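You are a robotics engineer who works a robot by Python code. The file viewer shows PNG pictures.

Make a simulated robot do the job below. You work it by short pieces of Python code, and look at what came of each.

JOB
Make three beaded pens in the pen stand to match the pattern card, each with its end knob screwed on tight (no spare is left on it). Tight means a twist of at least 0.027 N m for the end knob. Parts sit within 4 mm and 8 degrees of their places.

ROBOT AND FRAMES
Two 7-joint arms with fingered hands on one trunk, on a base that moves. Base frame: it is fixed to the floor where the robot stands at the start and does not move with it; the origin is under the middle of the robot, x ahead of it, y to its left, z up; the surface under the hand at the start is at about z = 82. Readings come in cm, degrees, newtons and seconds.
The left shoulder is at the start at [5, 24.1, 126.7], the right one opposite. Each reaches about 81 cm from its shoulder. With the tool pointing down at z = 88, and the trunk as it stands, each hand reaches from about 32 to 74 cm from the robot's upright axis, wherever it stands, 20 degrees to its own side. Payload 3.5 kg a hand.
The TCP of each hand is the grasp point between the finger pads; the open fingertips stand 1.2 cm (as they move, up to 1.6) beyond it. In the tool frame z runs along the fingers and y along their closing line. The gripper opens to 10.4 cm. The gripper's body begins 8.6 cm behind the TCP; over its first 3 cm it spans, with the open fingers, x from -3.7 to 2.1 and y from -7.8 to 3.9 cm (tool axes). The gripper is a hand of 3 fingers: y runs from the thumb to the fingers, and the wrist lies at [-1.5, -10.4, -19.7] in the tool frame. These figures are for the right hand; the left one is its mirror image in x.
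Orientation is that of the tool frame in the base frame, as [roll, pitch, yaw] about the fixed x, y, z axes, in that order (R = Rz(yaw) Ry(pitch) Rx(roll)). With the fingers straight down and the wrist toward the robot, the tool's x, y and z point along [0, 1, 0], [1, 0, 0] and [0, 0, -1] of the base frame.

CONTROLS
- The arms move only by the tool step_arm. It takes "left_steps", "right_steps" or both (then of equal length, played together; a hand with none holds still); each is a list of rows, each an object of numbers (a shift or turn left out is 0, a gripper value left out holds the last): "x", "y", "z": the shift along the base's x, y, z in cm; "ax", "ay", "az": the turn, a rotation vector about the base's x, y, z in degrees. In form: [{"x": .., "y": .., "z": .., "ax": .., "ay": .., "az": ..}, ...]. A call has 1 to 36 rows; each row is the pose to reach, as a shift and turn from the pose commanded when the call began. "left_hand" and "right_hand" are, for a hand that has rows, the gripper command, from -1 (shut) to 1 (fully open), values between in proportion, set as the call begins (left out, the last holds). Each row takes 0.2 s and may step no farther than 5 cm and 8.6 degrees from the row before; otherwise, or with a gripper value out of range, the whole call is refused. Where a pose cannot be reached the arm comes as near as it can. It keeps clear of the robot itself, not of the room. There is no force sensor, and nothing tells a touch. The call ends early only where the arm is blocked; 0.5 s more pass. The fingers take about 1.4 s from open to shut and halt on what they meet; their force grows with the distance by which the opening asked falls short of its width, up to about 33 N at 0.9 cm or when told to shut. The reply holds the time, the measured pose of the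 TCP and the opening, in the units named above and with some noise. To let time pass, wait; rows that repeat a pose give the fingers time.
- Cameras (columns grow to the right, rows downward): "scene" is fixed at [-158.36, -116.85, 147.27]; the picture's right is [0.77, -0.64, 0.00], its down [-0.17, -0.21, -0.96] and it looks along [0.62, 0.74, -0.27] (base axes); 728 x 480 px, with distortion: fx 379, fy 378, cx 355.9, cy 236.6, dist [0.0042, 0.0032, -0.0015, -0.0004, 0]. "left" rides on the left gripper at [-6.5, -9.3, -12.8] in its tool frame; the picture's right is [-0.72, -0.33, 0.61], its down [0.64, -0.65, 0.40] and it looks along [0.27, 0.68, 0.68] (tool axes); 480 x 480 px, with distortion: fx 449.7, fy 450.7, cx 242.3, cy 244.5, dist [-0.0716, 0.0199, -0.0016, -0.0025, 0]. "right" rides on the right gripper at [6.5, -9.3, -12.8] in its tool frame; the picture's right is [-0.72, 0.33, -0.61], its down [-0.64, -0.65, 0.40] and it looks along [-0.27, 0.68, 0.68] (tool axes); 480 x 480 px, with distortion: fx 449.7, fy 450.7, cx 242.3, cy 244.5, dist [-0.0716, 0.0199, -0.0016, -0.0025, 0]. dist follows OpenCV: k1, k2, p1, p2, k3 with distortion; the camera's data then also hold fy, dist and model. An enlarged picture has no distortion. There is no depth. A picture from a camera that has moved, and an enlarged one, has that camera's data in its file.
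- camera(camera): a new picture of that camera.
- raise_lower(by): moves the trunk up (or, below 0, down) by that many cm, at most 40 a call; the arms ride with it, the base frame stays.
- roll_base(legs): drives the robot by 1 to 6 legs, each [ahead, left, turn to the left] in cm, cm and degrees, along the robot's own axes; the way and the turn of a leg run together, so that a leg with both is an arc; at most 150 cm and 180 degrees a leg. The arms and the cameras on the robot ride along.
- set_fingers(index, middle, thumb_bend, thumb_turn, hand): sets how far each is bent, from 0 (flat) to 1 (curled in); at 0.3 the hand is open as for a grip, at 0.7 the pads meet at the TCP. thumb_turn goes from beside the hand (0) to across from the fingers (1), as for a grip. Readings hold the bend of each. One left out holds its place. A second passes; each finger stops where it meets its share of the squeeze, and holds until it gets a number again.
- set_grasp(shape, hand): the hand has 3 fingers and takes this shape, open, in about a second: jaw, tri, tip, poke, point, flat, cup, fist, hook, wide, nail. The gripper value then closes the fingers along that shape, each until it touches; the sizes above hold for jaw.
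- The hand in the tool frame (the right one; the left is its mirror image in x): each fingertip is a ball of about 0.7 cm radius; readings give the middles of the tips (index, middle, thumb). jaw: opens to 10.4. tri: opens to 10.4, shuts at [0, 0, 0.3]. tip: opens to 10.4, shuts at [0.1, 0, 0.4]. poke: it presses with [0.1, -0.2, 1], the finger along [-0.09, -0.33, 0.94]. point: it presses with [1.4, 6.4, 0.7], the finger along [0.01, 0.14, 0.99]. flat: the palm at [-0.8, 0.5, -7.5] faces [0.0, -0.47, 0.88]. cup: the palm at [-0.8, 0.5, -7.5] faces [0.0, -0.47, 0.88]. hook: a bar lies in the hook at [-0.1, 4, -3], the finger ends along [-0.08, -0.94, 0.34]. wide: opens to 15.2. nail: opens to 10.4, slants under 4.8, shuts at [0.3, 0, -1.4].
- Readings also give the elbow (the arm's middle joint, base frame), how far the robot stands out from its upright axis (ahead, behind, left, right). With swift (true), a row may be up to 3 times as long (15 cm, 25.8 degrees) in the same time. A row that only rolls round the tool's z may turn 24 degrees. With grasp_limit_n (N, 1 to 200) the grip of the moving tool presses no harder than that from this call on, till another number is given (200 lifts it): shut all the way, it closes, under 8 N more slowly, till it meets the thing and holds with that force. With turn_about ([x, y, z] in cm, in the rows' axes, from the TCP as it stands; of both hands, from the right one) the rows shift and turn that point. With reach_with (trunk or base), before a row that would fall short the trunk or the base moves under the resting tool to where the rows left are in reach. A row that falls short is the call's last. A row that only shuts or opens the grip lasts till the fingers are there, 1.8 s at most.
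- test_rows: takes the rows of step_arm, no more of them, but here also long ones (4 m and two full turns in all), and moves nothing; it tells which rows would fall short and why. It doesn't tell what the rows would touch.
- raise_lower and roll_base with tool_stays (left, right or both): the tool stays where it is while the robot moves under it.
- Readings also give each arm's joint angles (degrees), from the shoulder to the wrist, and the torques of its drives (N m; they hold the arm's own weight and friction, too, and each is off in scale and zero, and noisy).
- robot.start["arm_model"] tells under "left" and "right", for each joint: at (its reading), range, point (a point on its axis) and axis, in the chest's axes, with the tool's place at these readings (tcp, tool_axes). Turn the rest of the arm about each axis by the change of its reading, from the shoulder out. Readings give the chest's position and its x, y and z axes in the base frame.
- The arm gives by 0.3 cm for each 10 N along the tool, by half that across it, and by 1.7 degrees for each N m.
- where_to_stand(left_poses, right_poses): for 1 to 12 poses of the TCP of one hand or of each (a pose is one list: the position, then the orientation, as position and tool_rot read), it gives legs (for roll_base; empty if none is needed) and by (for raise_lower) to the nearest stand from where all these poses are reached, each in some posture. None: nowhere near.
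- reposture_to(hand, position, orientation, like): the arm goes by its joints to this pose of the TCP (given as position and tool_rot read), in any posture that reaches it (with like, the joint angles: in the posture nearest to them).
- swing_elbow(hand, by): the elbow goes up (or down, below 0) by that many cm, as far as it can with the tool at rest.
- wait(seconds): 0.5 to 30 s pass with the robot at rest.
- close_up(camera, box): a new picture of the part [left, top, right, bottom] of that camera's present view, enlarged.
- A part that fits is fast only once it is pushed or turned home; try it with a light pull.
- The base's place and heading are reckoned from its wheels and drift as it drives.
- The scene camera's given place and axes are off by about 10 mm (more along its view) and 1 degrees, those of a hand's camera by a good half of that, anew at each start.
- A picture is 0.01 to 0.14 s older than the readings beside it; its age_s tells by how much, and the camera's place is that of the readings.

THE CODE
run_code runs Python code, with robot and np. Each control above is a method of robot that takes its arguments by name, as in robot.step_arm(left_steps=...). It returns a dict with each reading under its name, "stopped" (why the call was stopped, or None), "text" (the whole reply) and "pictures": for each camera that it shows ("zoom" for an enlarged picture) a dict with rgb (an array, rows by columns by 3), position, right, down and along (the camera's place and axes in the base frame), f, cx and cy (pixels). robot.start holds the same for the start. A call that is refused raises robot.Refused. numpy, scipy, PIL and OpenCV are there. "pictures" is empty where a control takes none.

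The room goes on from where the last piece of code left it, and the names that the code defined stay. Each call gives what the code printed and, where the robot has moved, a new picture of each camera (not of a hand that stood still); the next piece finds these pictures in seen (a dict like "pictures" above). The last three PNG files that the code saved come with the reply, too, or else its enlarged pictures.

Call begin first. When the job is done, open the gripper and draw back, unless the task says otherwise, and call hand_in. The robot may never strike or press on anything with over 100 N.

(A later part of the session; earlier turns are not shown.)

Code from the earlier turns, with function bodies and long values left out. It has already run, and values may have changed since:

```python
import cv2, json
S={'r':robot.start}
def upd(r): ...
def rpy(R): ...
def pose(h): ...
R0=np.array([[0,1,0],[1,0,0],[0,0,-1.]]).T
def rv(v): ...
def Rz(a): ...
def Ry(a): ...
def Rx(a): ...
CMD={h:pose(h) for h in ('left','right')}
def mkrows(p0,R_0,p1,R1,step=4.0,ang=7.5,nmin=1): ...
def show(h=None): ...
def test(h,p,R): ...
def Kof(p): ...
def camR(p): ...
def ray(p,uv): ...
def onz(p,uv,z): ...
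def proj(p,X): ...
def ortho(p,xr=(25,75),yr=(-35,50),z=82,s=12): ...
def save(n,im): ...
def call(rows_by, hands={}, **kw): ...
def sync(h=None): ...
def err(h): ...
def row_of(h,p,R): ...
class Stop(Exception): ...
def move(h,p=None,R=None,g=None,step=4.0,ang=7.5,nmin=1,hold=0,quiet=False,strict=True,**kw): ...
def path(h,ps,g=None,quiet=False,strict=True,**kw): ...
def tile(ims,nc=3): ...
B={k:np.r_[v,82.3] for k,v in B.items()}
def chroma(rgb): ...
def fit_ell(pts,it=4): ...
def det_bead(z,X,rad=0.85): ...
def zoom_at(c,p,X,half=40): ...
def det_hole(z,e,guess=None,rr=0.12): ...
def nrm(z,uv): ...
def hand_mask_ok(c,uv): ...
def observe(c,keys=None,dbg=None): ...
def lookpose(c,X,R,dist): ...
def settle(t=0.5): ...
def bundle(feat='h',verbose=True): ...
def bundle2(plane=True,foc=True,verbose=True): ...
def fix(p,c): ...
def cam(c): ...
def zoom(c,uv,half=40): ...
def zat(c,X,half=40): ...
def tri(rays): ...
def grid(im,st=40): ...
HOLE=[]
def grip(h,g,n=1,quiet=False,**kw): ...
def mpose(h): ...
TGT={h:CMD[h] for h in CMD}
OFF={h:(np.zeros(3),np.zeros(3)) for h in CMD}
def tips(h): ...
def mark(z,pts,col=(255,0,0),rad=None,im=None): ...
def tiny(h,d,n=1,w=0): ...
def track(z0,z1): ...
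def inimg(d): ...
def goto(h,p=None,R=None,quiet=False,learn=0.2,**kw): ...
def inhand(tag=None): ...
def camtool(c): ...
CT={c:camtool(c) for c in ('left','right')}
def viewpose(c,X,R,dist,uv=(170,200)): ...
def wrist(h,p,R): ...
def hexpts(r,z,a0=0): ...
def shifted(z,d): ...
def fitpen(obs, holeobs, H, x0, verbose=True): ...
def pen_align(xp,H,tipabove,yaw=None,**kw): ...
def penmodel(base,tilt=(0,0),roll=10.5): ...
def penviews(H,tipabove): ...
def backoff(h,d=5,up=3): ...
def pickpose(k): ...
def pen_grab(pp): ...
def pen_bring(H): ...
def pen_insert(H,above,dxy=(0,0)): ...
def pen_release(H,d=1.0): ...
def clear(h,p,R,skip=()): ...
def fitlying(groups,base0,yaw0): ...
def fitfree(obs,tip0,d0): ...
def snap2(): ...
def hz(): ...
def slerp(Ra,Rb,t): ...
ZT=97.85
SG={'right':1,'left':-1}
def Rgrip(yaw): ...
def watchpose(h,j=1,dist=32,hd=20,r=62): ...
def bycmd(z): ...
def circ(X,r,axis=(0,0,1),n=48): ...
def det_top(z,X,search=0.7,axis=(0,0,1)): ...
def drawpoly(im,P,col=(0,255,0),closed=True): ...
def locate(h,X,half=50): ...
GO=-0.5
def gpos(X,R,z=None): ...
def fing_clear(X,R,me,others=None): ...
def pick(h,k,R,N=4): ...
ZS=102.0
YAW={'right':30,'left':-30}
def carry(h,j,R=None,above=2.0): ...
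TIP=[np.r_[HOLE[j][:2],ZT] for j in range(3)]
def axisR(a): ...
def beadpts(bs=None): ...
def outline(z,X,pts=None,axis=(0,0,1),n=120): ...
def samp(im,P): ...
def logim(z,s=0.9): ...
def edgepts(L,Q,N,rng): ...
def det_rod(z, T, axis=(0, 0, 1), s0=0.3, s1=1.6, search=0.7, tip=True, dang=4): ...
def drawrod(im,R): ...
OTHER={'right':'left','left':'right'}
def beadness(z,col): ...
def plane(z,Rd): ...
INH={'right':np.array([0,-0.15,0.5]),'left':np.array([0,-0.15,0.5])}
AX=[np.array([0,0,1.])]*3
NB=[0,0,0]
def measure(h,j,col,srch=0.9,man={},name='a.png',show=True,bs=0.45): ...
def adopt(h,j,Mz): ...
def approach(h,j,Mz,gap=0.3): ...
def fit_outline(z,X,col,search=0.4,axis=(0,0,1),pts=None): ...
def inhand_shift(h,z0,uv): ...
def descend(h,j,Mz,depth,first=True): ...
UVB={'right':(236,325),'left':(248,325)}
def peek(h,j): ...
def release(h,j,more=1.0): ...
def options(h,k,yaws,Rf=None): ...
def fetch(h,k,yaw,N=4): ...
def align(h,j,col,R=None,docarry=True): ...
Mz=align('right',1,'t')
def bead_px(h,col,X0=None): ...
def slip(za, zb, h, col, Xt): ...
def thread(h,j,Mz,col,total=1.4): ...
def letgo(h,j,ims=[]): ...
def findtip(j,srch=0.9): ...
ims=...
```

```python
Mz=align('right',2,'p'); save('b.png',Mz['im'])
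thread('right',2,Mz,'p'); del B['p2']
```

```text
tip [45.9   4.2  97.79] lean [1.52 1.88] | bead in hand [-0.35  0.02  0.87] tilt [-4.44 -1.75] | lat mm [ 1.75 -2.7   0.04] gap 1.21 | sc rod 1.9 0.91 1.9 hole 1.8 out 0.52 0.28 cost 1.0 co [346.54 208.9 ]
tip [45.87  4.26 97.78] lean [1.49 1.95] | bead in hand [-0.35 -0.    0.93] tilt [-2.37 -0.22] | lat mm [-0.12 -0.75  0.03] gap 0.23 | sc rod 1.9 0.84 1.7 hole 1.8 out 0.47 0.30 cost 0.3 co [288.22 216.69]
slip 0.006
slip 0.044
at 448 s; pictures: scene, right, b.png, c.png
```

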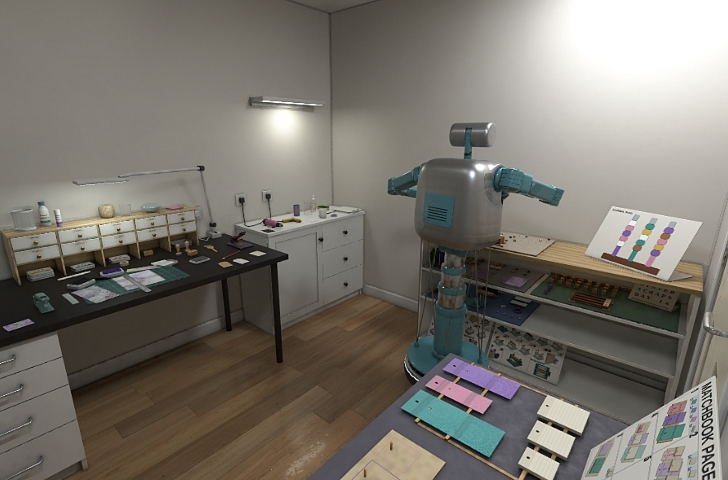

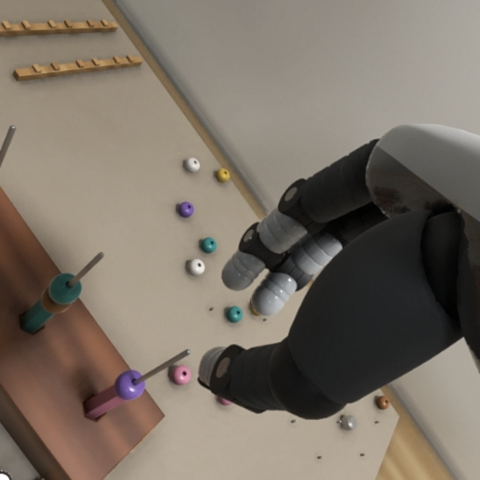

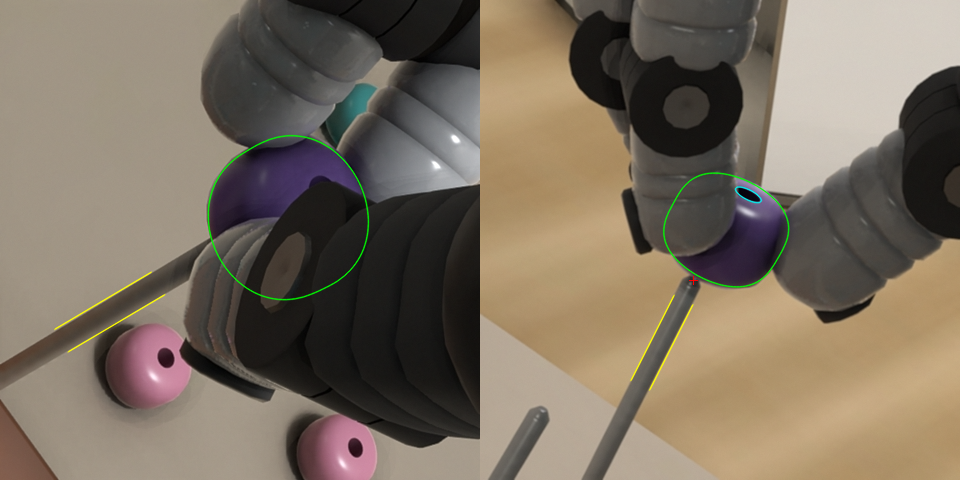

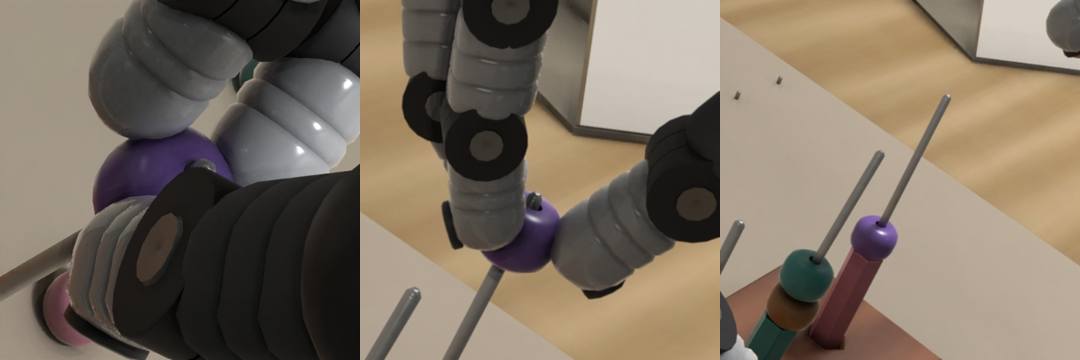

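```python
def towatch(h):
    p,R,cp,d=watchpose(h); q=TGT[h][0]
    goto(h,np.r_[q[:2],104],quiet=True); goto(h,np.r_[p[:2],104],R,quiet=True); goto(h,p,quiet=True); grip(h,-0.9,quiet=True)
towatch('right')
goto('left',[38,30,104],Rgrip(-20))
options('left','w3',[-20,10,30]); options('left','y3',[-20,10,40]); options('left','p3',[-50,-20,10]); options('left','w2',[-40,-20,0,20,40]); options('left','w1',[-20,0,20]); options('left','t1',[-20,0,20]); options('left','p1',[-20,0,20]); options('left','y2',[-40,-20,0,20])
```

```text
left at [ 37.99  30.04 103.83] e [-0.01  0.04 -0.17] [-0.2  -0.25 -0.3 ] off [-0.01 -0.01 -0.07] gap 0.73 q [-18.5, 146.6, -15.9, 139.1, 150.6, 20.4, -25.0]
w3 -20 {'rod': (16.3, 9.0, 0.0), 'stand': (13.7, 9.0), 'wall': (32.0, 9.0)} (35.91, 5.01) every row is in reach
w3 10 {'rod': (16.9, 0.0, 0.0), 'stand': (15.0, 7.0), 'wall': (31.4, 9.0)} (36.38, 6.14) left hand would fall short: row 3 (row 3: joint 1, 2, 5 at its end (1 
w3 30 {'rod': (12.2, 0.0, 0.0), 'stand': (12.7, 0.0), 'wall': (31.6, 9.0)} (36.98, 6.65) left hand would fall short: row 2, 3 (row 2: joint 2, 5 at its end (1 
y3 -20 {'rod': (18.4, 0.0, 0.0), 'stand': (16.9, 9.0), 'wall': (19.1, 9.0)} (32.78, 9.43) left hand would fall short: row 3 (row 3: joint 1 at its end (1 is at 
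y3 10 {'rod': (11.4, 0.0, 0.0), 'stand': (13.0, 0.0), 'wall': (18.5, 9.0)} (33.59, 8.88) left hand would fall short: row 3 (row 3: joint 1, 2, 5 at its end (1 
y3 40 {'rod': (6.7, 0.0, 0.0), 'stand': (10.0, 0.0), 'wall': (18.8, 9.0)} (34.18, 9.16) left hand would fall short: row 1, 2, 3, 4 (row 1: joint 2, 5 at its e
p3 -50 {'rod': (6.8, 9.0, 0.0), 'stand': (4.3, 9.0), 'wall': (32.5, 6.0)} (28.48, 4.83) left hand would fall short: row 2 (row 2: joint 1, 2 at its end (1 is 
p3 -20 {'rod': (7.7, 9.0, 0.0), 'stand': (5.3, 9.0), 'wall': (31.4, 9.0)} (28.38, 5.89) left hand would fall short: row 2 (row 2: joint 1, 2 at its end (1 is 
p3 10 {'rod': (8.9, 6.0, 0.0), 'stand': (6.8, 9.0), 'wall': (30.9, 9.0)} (28.72, 6.34) left hand would fall short: row 1, 2 (row 1: joint 2, 5 at its end (1 
w2 -40 {'rod': (1.2, 0.0, 1.0), 'stand': (8.5, 0.0), 'wall': (12.3, 9.0)} (1.97, 0.62) left hand would fall short: row 2, 3, 4 (row 2: joint 2, 5 at its end 
w2 -20 {'rod': (1.4, 0.0, 1.0), 'stand': (8.5, 0.0), 'wall': (11.5, 9.0)} (2.41, 0.05) left hand would fall short: row 1, 2, 3, 4 (row 1: joint 2, 5 at its e
w2 0 {'rod': (1.2, 2.0, 1.0), 'stand': (8.5, 0.0), 'wall': (11.1, 9.0)} (2.52, -0.79) left hand would fall short: row 1, 2, 3, 4 (row 1: joint 2, 5 at its e
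w2 20 {'rod': (1.4, 2.0, 2.0), 'stand': (8.7, 3.0), 'wall': (11.0, 9.0)} (2.99, -0.93) left hand would fall short: row 1, 2, 3, 4 (row 1: joint 2, 5 at its e
w2 40 {'rod': (1.5, 2.0, 2.0), 'stand': (8.9, 3.0), 'wall': (11.3, 9.0)} (2.34, -0.93) left hand would fall short: row 1, 2, 3, 4 (row 1: joint 2, 5 at its e
w1 -20 {'rod': (8.5, 0.0, 0.0), 'stand': (11.2, 0.0), 'wall': (3.2, 9.0)} (10.96, -0.08) left hand would fall short: row 2, 3, 4 (row 2: joint 2, 5 at its end 
w1 0 {'rod': (9.3, 2.0, 0.0), 'stand': (11.8, 0.0), 'wall': (2.7, 9.0)} (11.59, -0.08) left hand would fall short: row 1, 2, 3, 4 (row 1: joint 2, 5 at its e
w1 20 {'rod': (8.3, 2.0, 0.0), 'stand': (13.5, 0.0), 'wall': (2.7, 9.0)} (12.12, 0.66) left hand would fall short: row 1, 2, 3, 4 (row 1: joint 2, 5 at its e
t1 -20 {'rod': (3.5, 0.0, 1.0), 'stand': (8.8, 0.0), 'wall': (8.5, 9.0)} (2.64, 0.94) left hand would fall short: row 1, 2, 3, 4 (row 1: joint 2, 5 at its e
t1 0 {'rod': (4.0, 2.0, 1.0), 'stand': (9.1, 0.0), 'wall': (8.0, 9.0)} (3.3, 0.09) left hand would fall short: row 1, 2, 3, 4 (row 1: joint 2, 5 at its e
t1 20 {'rod': (3.7, 2.0, 1.0), 'stand': (10.2, 0.0), 'wall': (8.0, 9.0)} (3.78, -0.68) left hand would fall short: row 1, 2, 3, 4 (row 1: joint 2, 5 at its e
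p1 -20 {'rod': (3.8, 0.0, 1.0), 'stand': (8.9, 0.0), 'wall': (8.2, 9.0)} (6.86, 1.39) left hand would fall short: row 1, 2, 3, 4 (row 1: joint 2, 5 at its e
p1 0 {'rod': (4.2, 2.0, 0.0), 'stand': (9.2, 0.0), 'wall': (7.7, 9.0)} (7.51, 1.89) left hand would fall short: row 1, 2, 3, 4 (row 1: joint 2, 5 at its e
p1 20 {'rod': (3.9, 2.0, 1.0), 'stand': (10.3, 0.0), 'wall': (7.6, 9.0)} (8.02, 2.21) left hand would fall short: row 1, 2, 3, 4 (row 1: joint 2, 5 at its e
y2 -40 {'rod': (4.6, 0.0, 2.0), 'stand': (9.2, 0.0), 'wall': (8.7, 9.0)} (-0.68, 0.21) left hand would fall short: row 1, 2, 3, 4, 5 (row 1: joint 2, 5 at it
y2 -20 {'rod': (4.7, 0.0, 2.0), 'stand': (9.0, 0.0), 'wall': (7.9, 9.0)} (-0.17, -0.54) left hand would fall short: row 1, 2, 3, 4, 5 (row 1: joint 2, 5 at it
y2 0 {'rod': (4.4, 2.0, 2.0), 'stand': (10.3, 0.0), 'wall': (7.5, 9.0)} (0.34, -0.56) left hand would fall short: row 1, 2, 3, 4, 5 (row 1: joint 2, 5 at it
y2 20 {'rod': (4.6, 2.0, 2.0), 'stand': (10.9, 3.0), 'wall': (7.4, 9.0)} (0.82, 0.18) left hand would fall short: row 1, 2, 3, 4, 5 (row 1: joint 2, 5 at it
at 455 s; pictures: scene, right, left
```

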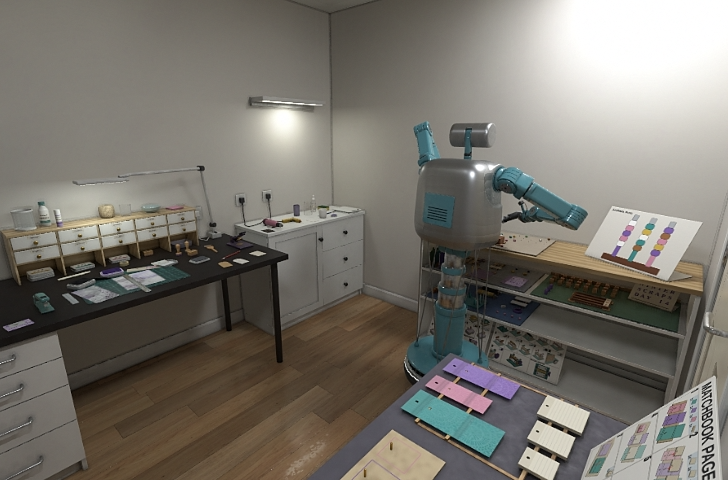

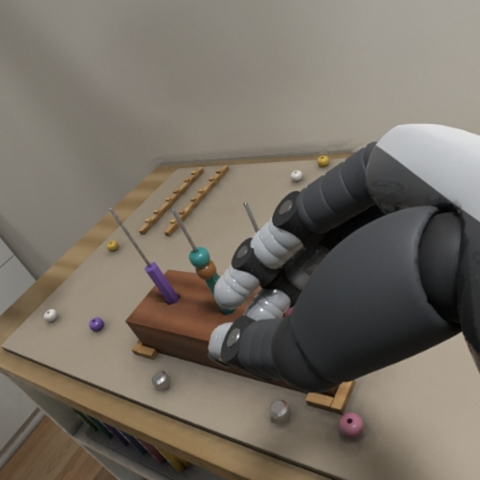

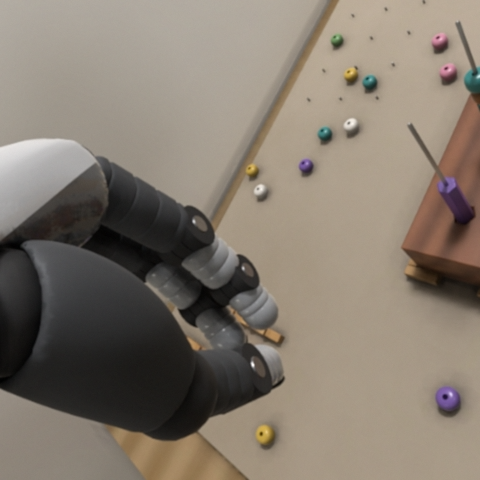

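```python
print(test('left',[38,36,112],Rgrip(-20)))
goto('left',[38,36,112],strict=False)
def reposture(h,p,R,like):
    r=upd(robot.reposture_to(hand=h,position=[float(a) for a in p],orientation=[float(a) for a in rpy(R)],like=like))
    CMD[h]=(np.array(p,float),R); TGT[h]=CMD[h]; OFF[h]=(np.zeros(3),np.zeros(3)); print(r['stopped'],err(h),r[h+'_joint angles'],r[h+'_elbow'])
reposture('left',[45,35,110],Rgrip(-10),[66,60,-55,120,55,-80,40])
```

```text
every row is in reach
left fingertips at the last pose, as now bent (base frame): [[38.6, 34.8, 111.7], [39.3, 36.5, 111.8], [37.1, 36.3, 111.8]]
left at [ 37.82  35.96 111.85] e [-0.18 -0.04 -0.15] [0.03 0.09 0.2 ] off [-0.05 -0.02 -0.1 ] gap 0.73 q [8.8, 138.3, -25.5, 132.5, 136.8, -8.6, -16.7]
None (array([ 0.05, -0.12, -0.11]), array([ 0. ,  0. , -0.2])) [50.1, 81.4, -37.7, 123.6, 69.2, -65.2, 32.0] [10.92, 53.93, 124.69]
at 458 s; pictures: scene, left
```

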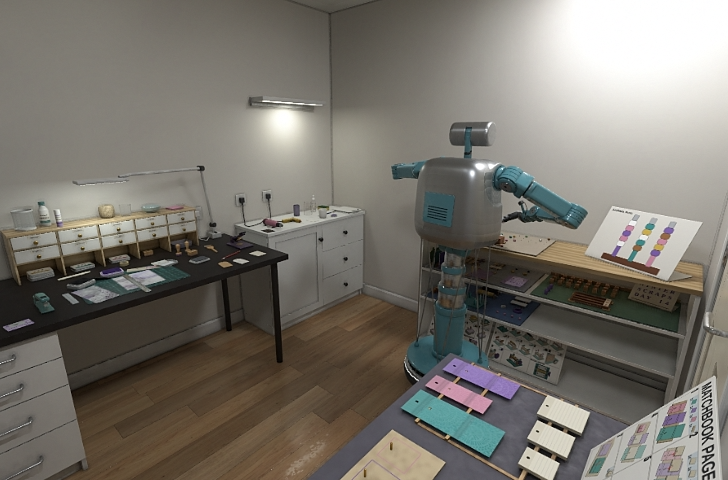

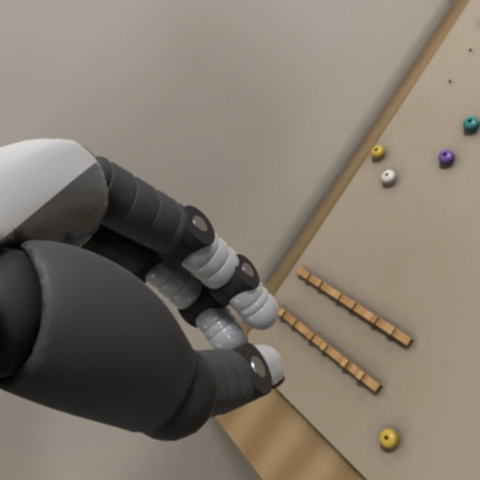

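```python
OFF['left']=(np.array([0,-0.02,-0.06]),np.zeros(3))
def watchpose(h,j=1,dist=32,hd=16,r=62):
    s=SG[h]; R=Rz(s*hd)@Rx(s*r)@R0
    uv=(125,205) if h=='right' else (335,205)
    p,cp,d=viewpose(h,np.r_[HOLE[j][:2],ZT+0.5],R,dist,uv)
    return p,R,cp,d
p,R,cp,d=watchpose('right'); print(p,cp,np.degrees(np.arctan2(d[1],d[0])),np.degrees(np.arcsin(-d[2])),clear('right',p,R))
goto('right',p,R)
options('left','w3',[-40,-20,10]); options('left','y3',[-20,10]); options('left','p3',[-50,-20,10]); options('left','w2',[-90,-70,-55,-40]); options('left','w1',[-60,-40,20,35]); options('left','t1',[-50,-35,-20]); options('left','p1',[-20,0,20]); options('left','y2',[20,40,-60]);  options('left','y1',[-70,-50,20])
```

```text
[38.33 -5.   98.59] [ 31.07 -16.08 110.54] 63.17706803213094 22.392255090813777 {'rod': (8.9, 10.0, 2.0), 'stand': (12.6, 10.0), 'wall': (36.3, 9.0), 'mat': (16.5, 6.0)}
right at [38.38 -5.1  98.6 ] e [ 0.05 -0.1   0.01] [-0.   -0.34  0.08] off [-0.15  0.24  0.04] gap 0.56 q [40.4, 55.7, -67.8, 117.3, 79.3, -15.1, 44.2]
w3 -40 {'rod': (15.6, 9.0, 0.0), 'stand': (12.9, 9.0), 'wall': (32.7, 9.0)} (35.95, 4.4) every row is in reach
w3 -20 {'rod': (16.3, 9.0, 0.0), 'stand': (13.7, 9.0), 'wall': (32.0, 9.0)} (35.91, 5.01) every row is in reach
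w3 10 {'rod': (16.9, 0.0, 0.0), 'stand': (15.0, 7.0), 'wall': (31.4, 9.0)} (36.38, 6.14) every row is in reach
y3 -20 {'rod': (18.4, 0.0, 0.0), 'stand': (16.9, 9.0), 'wall': (19.1, 9.0)} (32.78, 9.43) every row is in reach
y3 10 {'rod': (11.4, 0.0, 0.0), 'stand': (13.0, 0.0), 'wall': (18.5, 9.0)} (33.59, 8.88) every row is in reach
p3 -50 {'rod': (6.8, 9.0, 0.0), 'stand': (4.3, 9.0), 'wall': (32.5, 6.0)} (28.48, 4.83) every row is in reach
p3 -20 {'rod': (7.7, 9.0, 0.0), 'stand': (5.3, 9.0), 'wall': (31.4, 9.0)} (28.38, 5.89) every row is in reach
p3 10 {'rod': (8.9, 6.0, 0.0), 'stand': (6.8, 9.0), 'wall': (30.9, 9.0)} (28.72, 6.34) every row is in reach
w2 -90 {'rod': (9.4, 0.0, 0.0), 'stand': (11.4, 9.0), 'wall': (6.7, 2.0)} (1.39, 1.27) left hand would fall short: row 4 (row 4: the arm is stretched; short 
w2 -70 {'rod': (4.9, 0.0, 0.0), 'stand': (9.4, 0.0), 'wall': (10.6, 2.0)} (1.25, 1.41) left hand would fall short: row 4 (row 4: the arm is stretched; short 
w2 -55 {'rod': (2.8, 0.0, 0.0), 'stand': (8.7, 0.0), 'wall': (12.6, 6.0)} (1.51, 1.0) every row is in reach
w2 -40 {'rod': (1.2, 0.0, 1.0), 'stand': (8.5, 0.0), 'wall': (12.3, 9.0)} (1.97, 0.62) every row is in reach
w1 -60 {'rod': (13.9, 0.0, 0.0), 'stand': (14.1, 0.0), 'wall': (4.2, 6.0)} (10.47, 0.02) left hand would fall short: row 4 (row 4: the arm is stretched; short 
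w1 -40 {'rod': (10.0, 0.0, 0.0), 'stand': (11.7, 0.0), 'wall': (3.9, 9.0)} (10.56, -0.15) left hand would fall short: row 4 (row 4: the arm is stretched; short 
w1 20 {'rod': (8.3, 2.0, 0.0), 'stand': (13.5, 0.0), 'wall': (2.7, 9.0)} (12.12, 0.66) every row is in reach
w1 35 {'rod': (9.1, 2.0, 1.0), 'stand': (13.9, 2.0), 'wall': (2.9, 9.0)} (12.08, 1.28) left hand would fall short: row 4 (row 4: the arm is stretched; short 
t1 -50 {'rod': (5.1, 0.0, 0.0), 'stand': (9.4, 0.0), 'wall': (9.5, 6.0)} (2.13, 1.02) left hand would fall short: row 4 (row 4: the arm is stretched; short 
t1 -35 {'rod': (3.7, 0.0, 1.0), 'stand': (9.0, 0.0), 'wall': (9.0, 9.0)} (2.27, 1.39) every row is in reach
t1 -20 {'rod': (3.5, 0.0, 1.0), 'stand': (8.8, 0.0), 'wall': (8.5, 9.0)} (2.64, 0.94) every row is in reach
p1 -20 {'rod': (3.8, 0.0, 1.0), 'stand': (8.9, 0.0), 'wall': (8.2, 9.0)} (6.86, 1.39) every row is in reach
p1 0 {'rod': (4.2, 2.0, 0.0), 'stand': (9.2, 0.0), 'wall': (7.7, 9.0)} (7.51, 1.89) every row is in reach
p1 20 {'rod': (3.9, 2.0, 1.0), 'stand': (10.3, 0.0), 'wall': (7.6, 9.0)} (8.02, 2.21) every row is in reach
y2 20 {'rod': (4.6, 2.0, 2.0), 'stand': (10.9, 3.0), 'wall': (7.4, 9.0)} (0.82, 0.18) left hand would fall short: row 5 (row 5: the arm is stretched; short 
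y2 40 {'rod': (7.1, 2.0, 2.0), 'stand': (11.3, 3.0), 'wall': (7.7, 9.0)} (0.65, 1.05) left hand would fall short: row 5 (row 5: the arm is stretched; short 
y2 -60 {'rod': (6.9, 0.0, 1.0), 'stand': (10.3, 0.0), 'wall': (9.0, 6.0)} (-0.37, 1.07) left hand would fall short: row 5 (row 5: the arm is stretched; short 
y1 -70 {'rod': (17.9, 0.0, 0.0), 'stand': (17.5, 0.0), 'wall': (-1.0, 2.0)} (8.27, 1.27) left hand would fall short: row 4, 5 (row 4: the arm is stretched; sho
y1 -50 {'rod': (13.9, 0.0, 0.0), 'stand': (14.7, 0.0), 'wall': (1.0, 6.0)} (8.47, 0.48) left hand would fall short: row 5 (row 5: the arm is stretched; short 
y1 20 {'rod': (11.7, 2.0, 0.0), 'stand': (15.6, 2.0), 'wall': (-0.6, 9.0)} (9.87, 1.55) left hand would fall short: row 5 (row 5: the arm is stretched; short
at 459 s; pictures: scene, right
```

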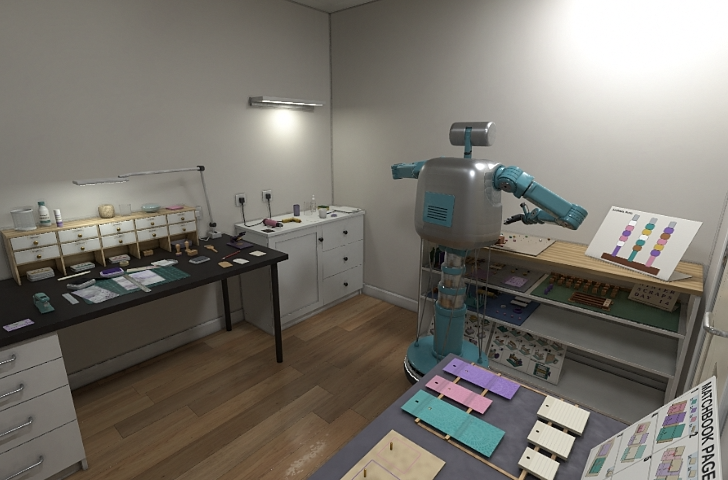

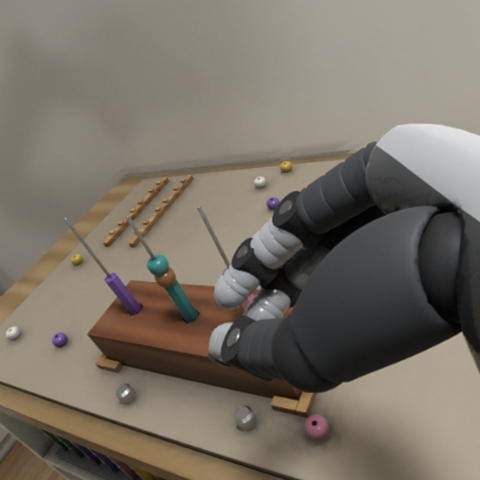

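```python
fetch('left','y3',-10)
Mz=align('left',2,'y')
```

```text
left -0.5 gap 2.75 [[-0.92, 2.0, 0.33], [0.94, 2.09, 0.41], [0.07, -2.14, 0.32]] [0.6, 0.61, 0.59, 1.0]
locate [48.75 39.5  84.15] [48.81 39.52 84.15] score 1.58
left at [48.82 39.49 84.18] e [-0.   -0.01  0.12] [-0.08  0.12  0.1 ] off [-0.01  0.02  0.01] gap 2.81 q [29.1, 63.6, -49.0, 90.9, 49.7, -31.9, 21.5]
left -1 gap 0.61 [[-0.9, 0.72, 0.38], [0.83, 1.1, 0.48], [0.06, -1.29, 0.32]] [0.7, 0.66, 0.66, 1.0]
[[-0.86, 0.67, 0.34], [0.85, 1.08, 0.51], [0.06, -1.29, 0.32]]
tip [45.71  4.52 97.75] lean [1.12 2.09] | bead in hand [ 0.38 -0.06  0.9 ] tilt [-1.18  0.01] | lat mm [ 4.44 -0.23 -0.08] gap 0.85 | sc rod 1.6 0.92 1.9 hole 1.8 out 0.36 0.29 cost 0.1 co [141.55 223.35]
tip [45.63  4.41 97.79] lean [1.02 1.95] | bead in hand [ 0.21 -0.02  0.87] tilt [-0.05  0.31] | lat mm [ 0.13 -0.6   0.02] gap 0.28 | sc rod 1.6 0.90 1.8 hole 1.8 out 0.26 0.31 cost 0.1 co [182.27 196.62]
at 479 s; pictures: scene, left, a.png, b.png
```

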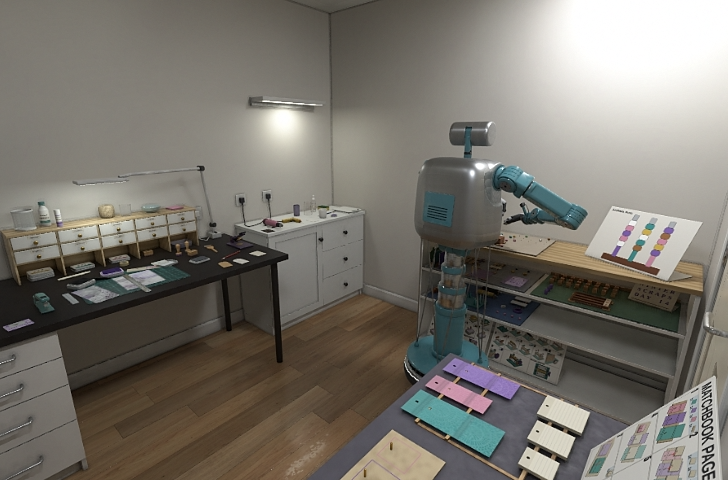

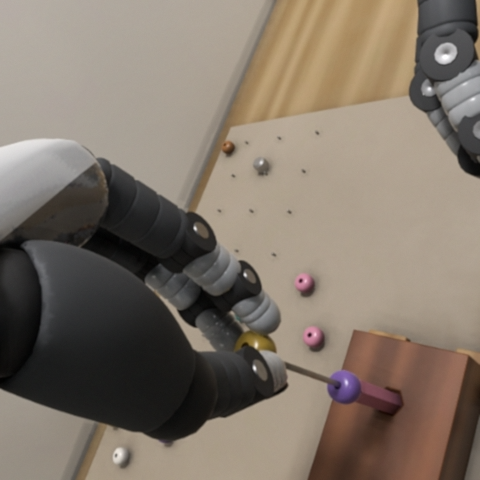

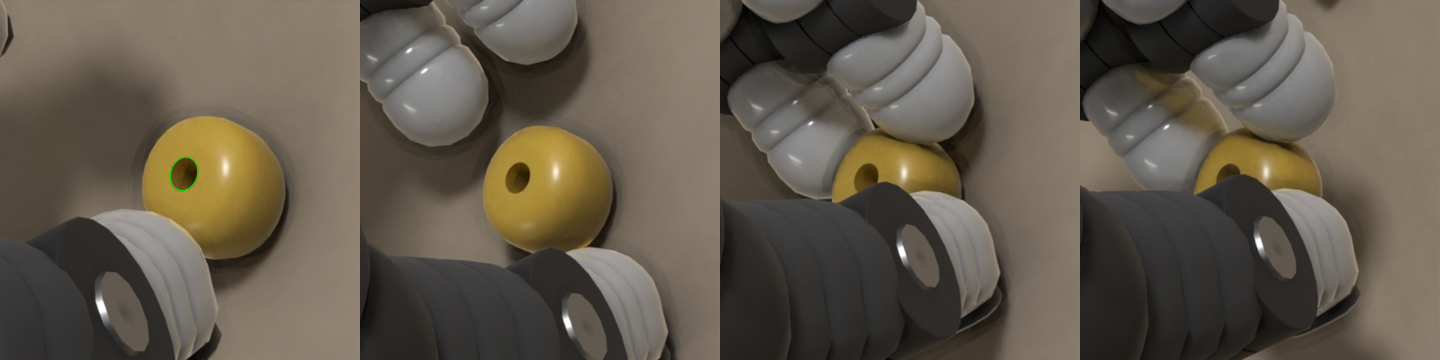

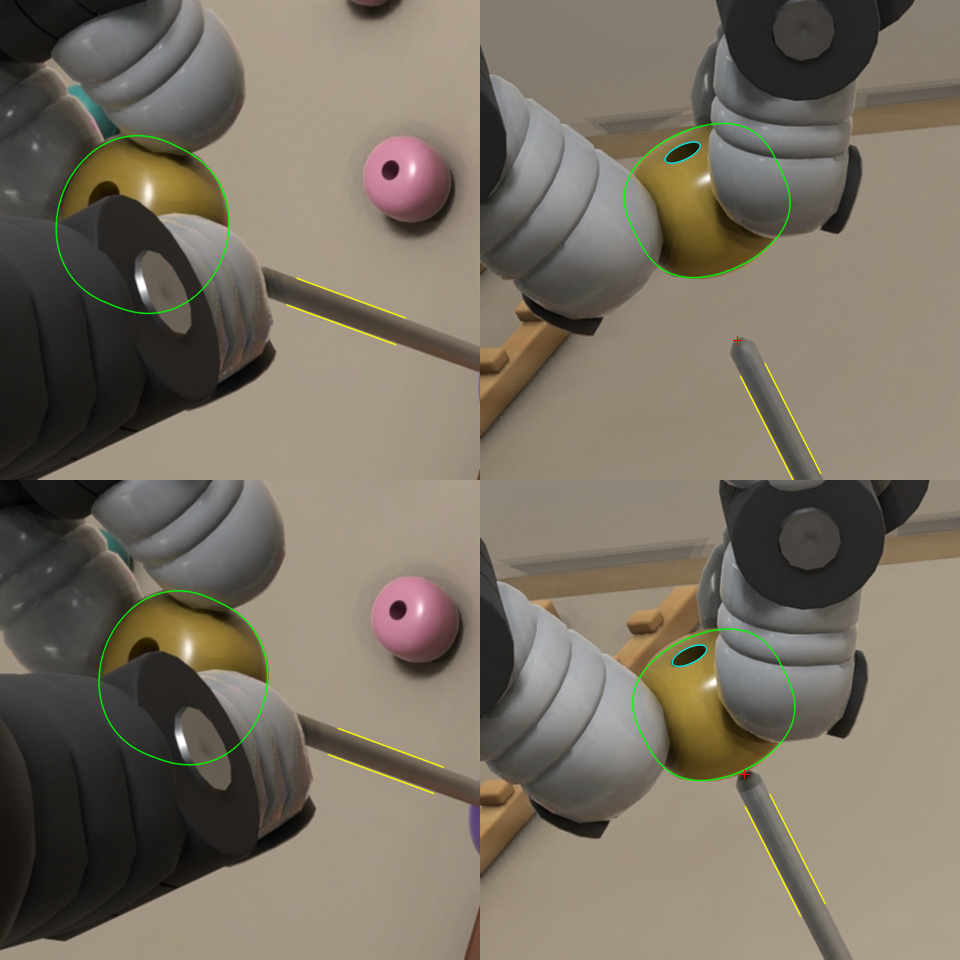

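```python
UVB['left']=(256,345)
thread('left',2,Mz,'y'); del B['y3']
fetch('left','w3',-20)
```

```text
slip 0.004
slip 0.0
locate [36.36 36.36 84.15] [36.41 36.25 84.15] score 1.46
left at [36.46 36.19 84.22] e [ 0.03 -0.12  0.16] [0.13 0.06 0.  ] off [-0.02 -0.02  0.02] gap 2.64 q [23.7, 81.6, -65.3, 113.5, 18.3, -19.7, 54.8]
left -1 gap 0.27 [[-0.94, 0.57, 0.35], [0.8, 0.86, 0.38], [0.06, -1.45, 0.37]] [0.69, 0.69, 0.69, 1.0]
[[-0.94, 0.57, 0.35], [0.85, 0.86, 0.4], [0.02, -1.42, 0.38]]
at 500 s; pictures: scene, left, c.png, a.png
```

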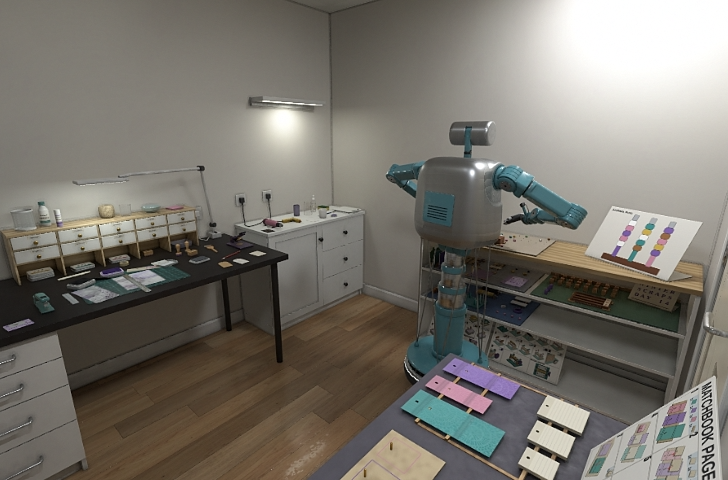

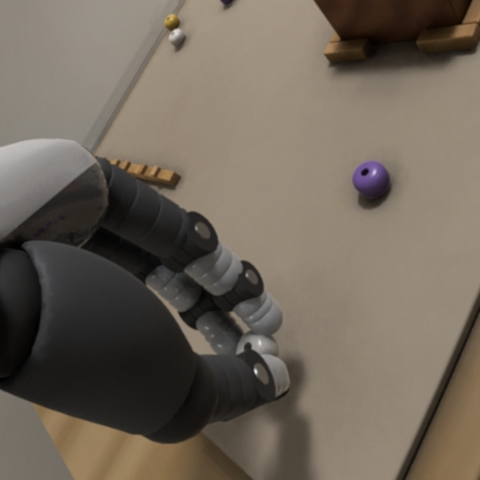

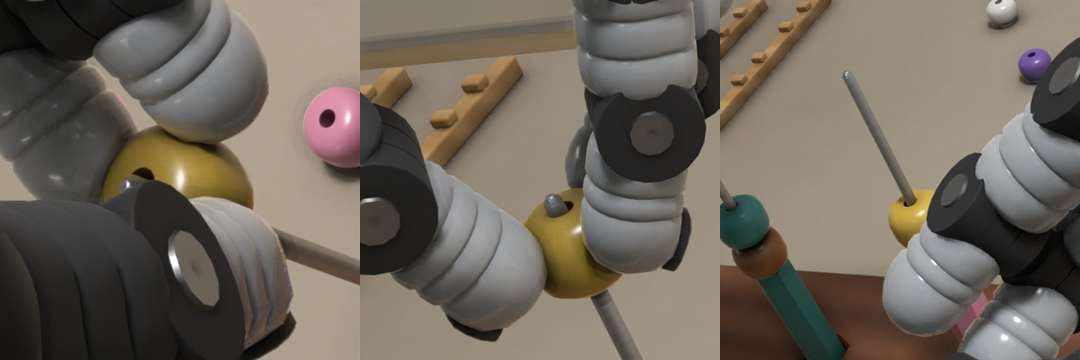

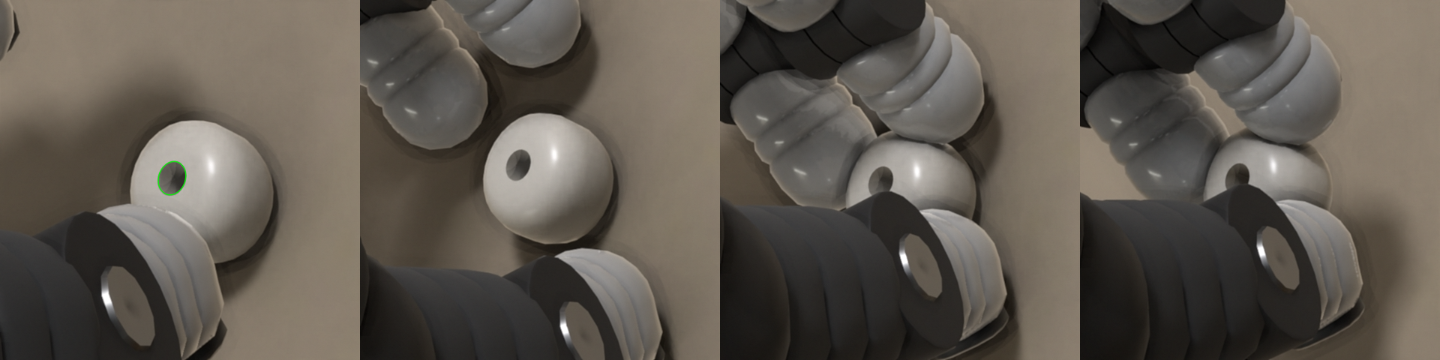

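```python
def hover(h,j,R=None,gap=1.2):
    p=TGT[h][0]; R=Rgrip(YAW[h]) if R is None else R
    goto(h,np.r_[p[:2],ZS],step=2.5,quiet=True)
    q=TIP[j]+[0,0,0.6+gap]-R@INH[h]
    goto(h,np.r_[q[:2],ZS],R,step=2.5,ang=5,quiet=True); goto(h,q,step=1,quiet=True); settle(); print(S['r'][h+'_joint angles'])
hover('left',0)
Mz=measure('left',0,'w')
p,R=TGT['left']; print(det_top(Mz['zo'],p+R@INH['left']+[0,0,0.6],0.6)[:2], proj(Mz['zo'],Mz['X']+[0,0,0.6])-proj(Mz['zo'],Mz['X'])+Mz['co'])
```

```text
[45.7, 53.1, -50.3, 130.3, 44.8, -71.7, 34.8]
tip [42.61 16.74 97.87] lean [-1.63  0.55] | bead in hand [ 0.03 -0.14  0.81] tilt [0. 0.] | lat mm [ 0.44 -1.52  0.03] gap 1.15 | sc rod 1.2 0.61 1.9 hole 0.3 out 0.46 0.39 cost 0.0 co [160.94 194.44]
(array([120.82, 171.  ]), 0.9158281087875366) [[121.66 177.22]]
at 505 s; pictures: scene, left, a.png
```

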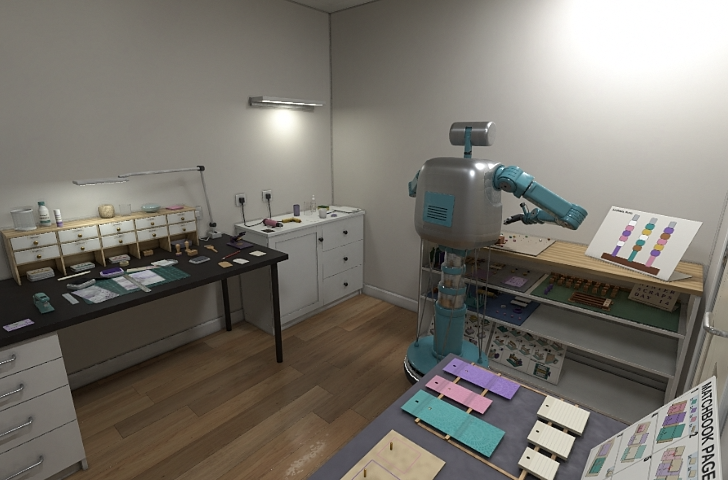

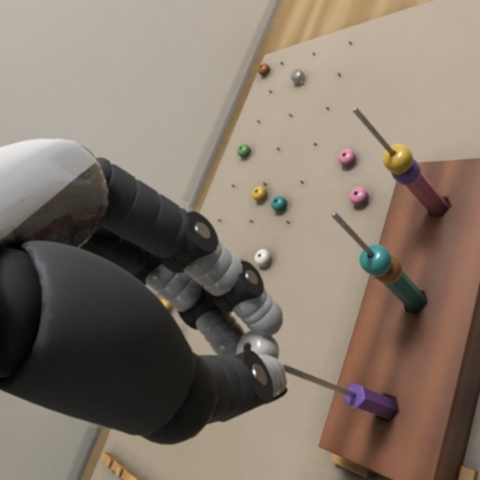

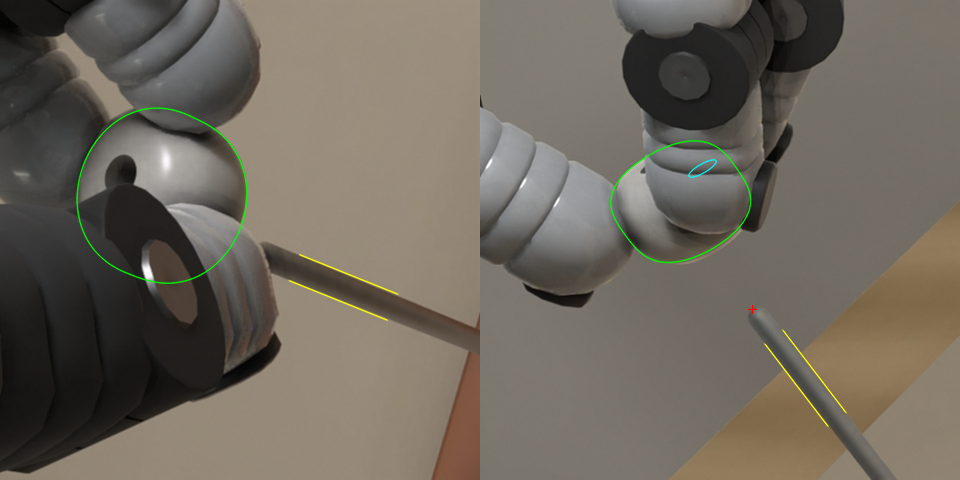

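```python
def Rthread(h,j):
    w=OTHER[h]; p,R=TGT[w]; c=p+R@CT[w][0]; d=TIP[j]-c; hd=np.degrees(np.arctan2(d[1],d[0]))
    return Rgrip(hd+SG[h]*82)
_hover=hover
def hover(h,j,R=None,gap=1.2): return _hover(h,j,Rthread(h,j) if R is None else R,gap)
def align(h,j,col,docarry=True):
    if docarry: hover(h,j)
    Mz=measure(h,j,col,show=False); ims=[Mz['im']]
    for it in range(4):
        if not Mz['ok']: print('NOT OK'); break
        if it>0 and np.linalg.norm(Mz['lat'])<0.09 and 0.1<Mz['gap']<0.6: break
        approach(h,j,Mz); Mz=measure(h,j,col,srch=0.35,bs=0.3,show=False)
    save('b.png',Mz['im']); return Mz
adopt('left',0,Mz)
R=Rthread('left',0); goto('left',TIP[0]+[0,0,1.8]-R@INH['left'],R,ang=4); settle()
Mz=align('left',0,'w',docarry=False)
```

```text
left at [ 42.69  16.62 100.48] e [-0.01 -0.06 -0.01] [-0.12 -0.08  0.08] off [-0.01 -0.02  0.01] gap 0.45 q [44.3, 47.3, -50.8, 133.8, 31.4, -86.9, 54.2]
tip [42.62 16.78 97.8 ] lean [-1.59  0.65] | bead in hand [ 0.15 -0.22  0.89] tilt [-1.48 -1.25] | lat mm [-0.17  0.89 -0.01] gap 1.19 | sc rod 1.1 0.60 1.9 hole 1.4 out 0.44 0.31 cost 0.5 co [143.19 211.43]
tip [42.64 16.8  97.81] lean [-1.61  0.62] | bead in hand [ 0.18 -0.21  0.98] tilt [-0.52 -1.86] | lat mm [-0.    0.12 -0.  ] gap 0.20 | sc rod 1.1 0.91 1.9 hole 1.5 out 0.40 0.31 cost 0.5 co [186.15 214.82]
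at 509 s; pictures: scene, left, b.png
```

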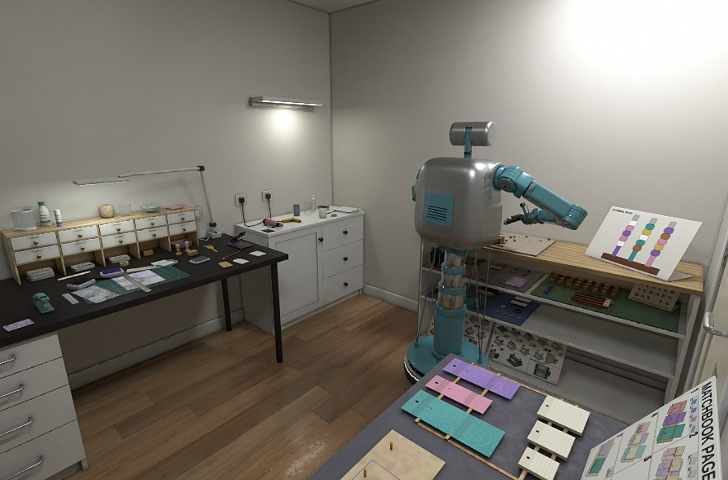

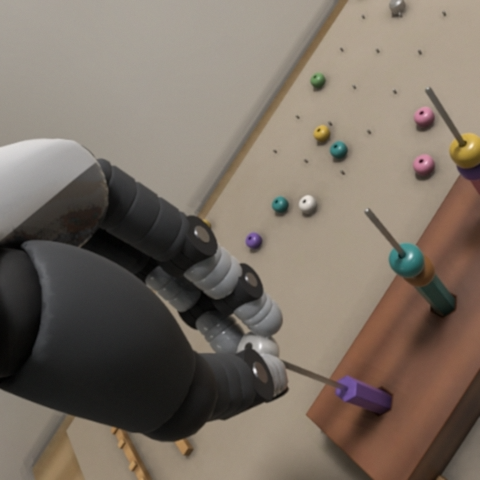

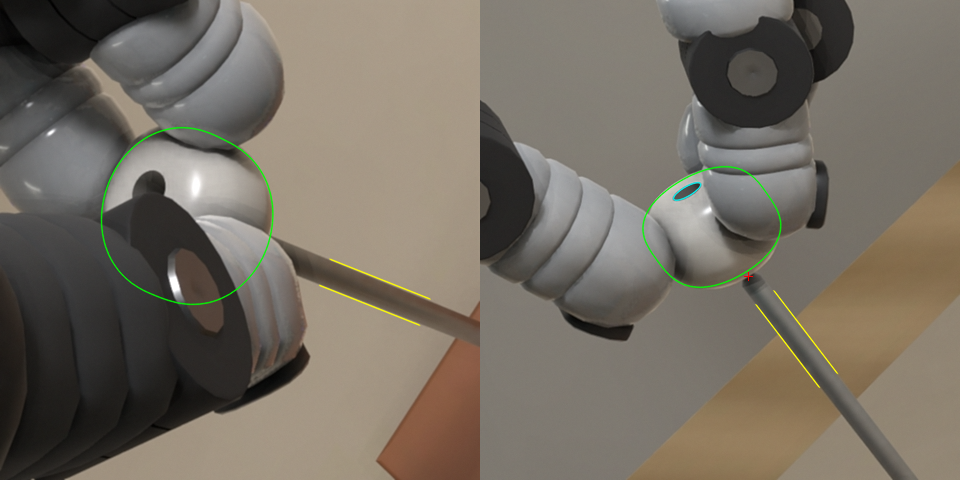

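```python
thread('left',0,Mz,'w'); del B['w3']
options('left','w2',[-60,-55,-50])
```

```text
slip 0.004
slip 0.004
w2 -60 {'rod': (3.3, 0.0, 0.0), 'stand': (8.8, 0.0), 'wall': (12.6, 6.0)} (1.39, 1.14) every row is in reach
w2 -55 {'rod': (2.8, 0.0, 0.0), 'stand': (8.7, 0.0), 'wall': (12.6, 6.0)} (1.51, 1.0) every row is in reach
w2 -50 {'rod': (2.6, 0.0, 0.0), 'stand': (8.6, 0.0), 'wall': (12.6, 6.0)} (1.64, 0.87) every row is in reach
at 518 s; pictures: scene, left, c.png
```

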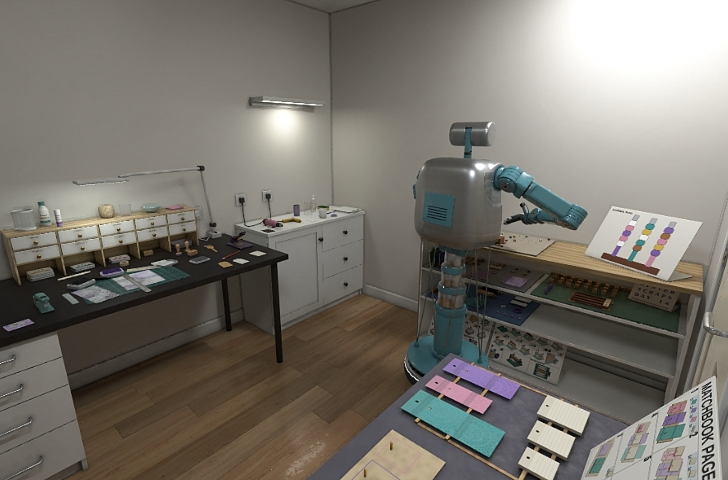

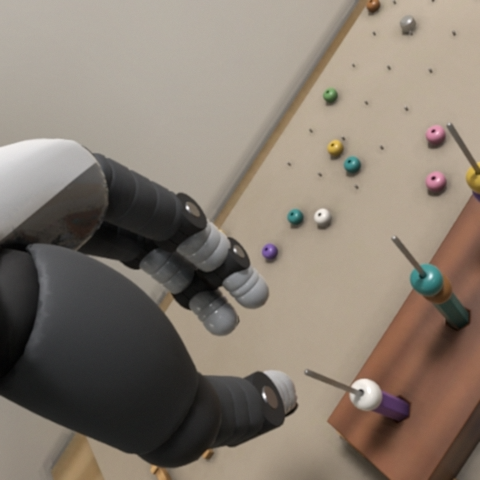

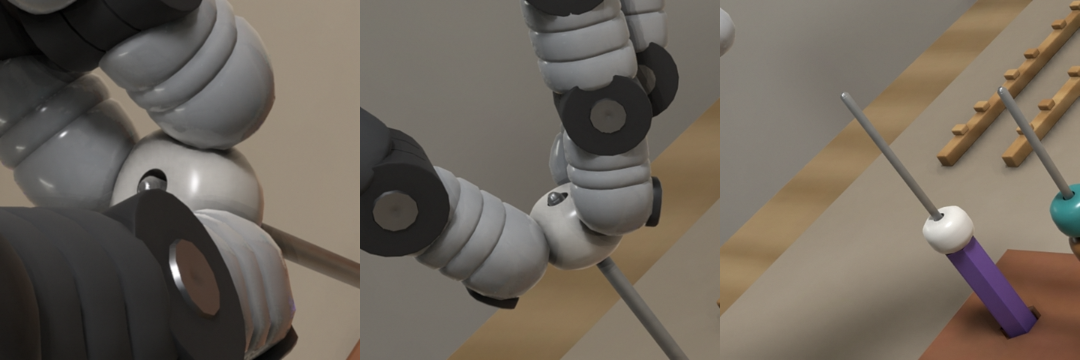

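```python
fetch('left','w2',-55)
Mz=align('left',1,'w')
```

```text
locate [61.73 10.6  84.15] [61.77 10.48 84.15] score 1.68
left at [61.71 10.6  84.11] e [-0.06  0.09  0.05] [ 0.06 -0.08 -0.2 ] off [-0.06 -0.04  0.07] gap 2.52 q [58.4, 10.6, -50.0, 37.4, 74.9, -48.9, -50.8]
left -1 gap 0.61 [[-0.97, 0.75, 0.41], [0.93, 0.8, 0.41], [-0.04, -1.55, 0.31]] [0.69, 0.7, 0.65, 1.0]
[[-0.93, 0.71, 0.39], [0.93, 0.8, 0.41], [-0.1, -1.48, 0.29]]
[51.3, 35.7, -58.0, 126.9, 30.2, -87.9, 51.6]
tip [43.82  9.89 97.86] lean [-1.81 -1.79] | bead in hand [-0.03 -0.41  0.84] tilt [-0.63 -0.86] | lat mm [ 0.09 -1.86 -0.06] gap 1.23 | sc rod 1.4 0.90 1.9 hole 1.6 out 0.35 0.36 cost 0.3 co [157.15 195.74]
tip [43.83  9.92 97.85] lean [-1.83 -1.84] | bead in hand [ 0.2  -0.32  0.86] tilt [-0.17 -1.7 ] | lat mm [1.43 1.81 0.1 ] gap 0.29 | sc rod 1.4 0.95 1.9 hole 1.6 out 0.45 0.34 cost 0.4 co [167.9  221.62]
tip [43.92 10.08 97.75] lean [-1.53 -1.72] | bead in hand [ 0.2  -0.25  0.92] tilt [-0.39 -1.1 ] | lat mm [-0.11 -1.92 -0.06] gap 0.35 | sc rod 1.4 0.94 1.9 hole 1.6 out 0.40 0.36 cost 0.2 co [189.16 208.42]
tip [43.82  9.88 97.87] lean [-1.87 -1.92] | bead in hand [ 0.18 -0.35  0.78] tilt [-0.72 -1.25] | lat mm [-0.02  2.16  0.07] gap 0.31 | sc rod 1.4 0.95 1.9 hole 1.6 out 0.40 0.34 cost 0.3 co [180.33 217.64]
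tip [43.78  9.8  97.89] lean [-1.79 -1.75] | bead in hand [ 0.05 -0.32  0.78] tilt [-0.47 -1.75] | lat mm [ 0.23 -0.52 -0.01] gap 0.28 | sc rod 1.4 0.94 1.9 hole 1.6 out 0.41 0.35 cost 0.4 co [188.08 202.23]
at 544 s; pictures: scene, left, a.png, b.png
```

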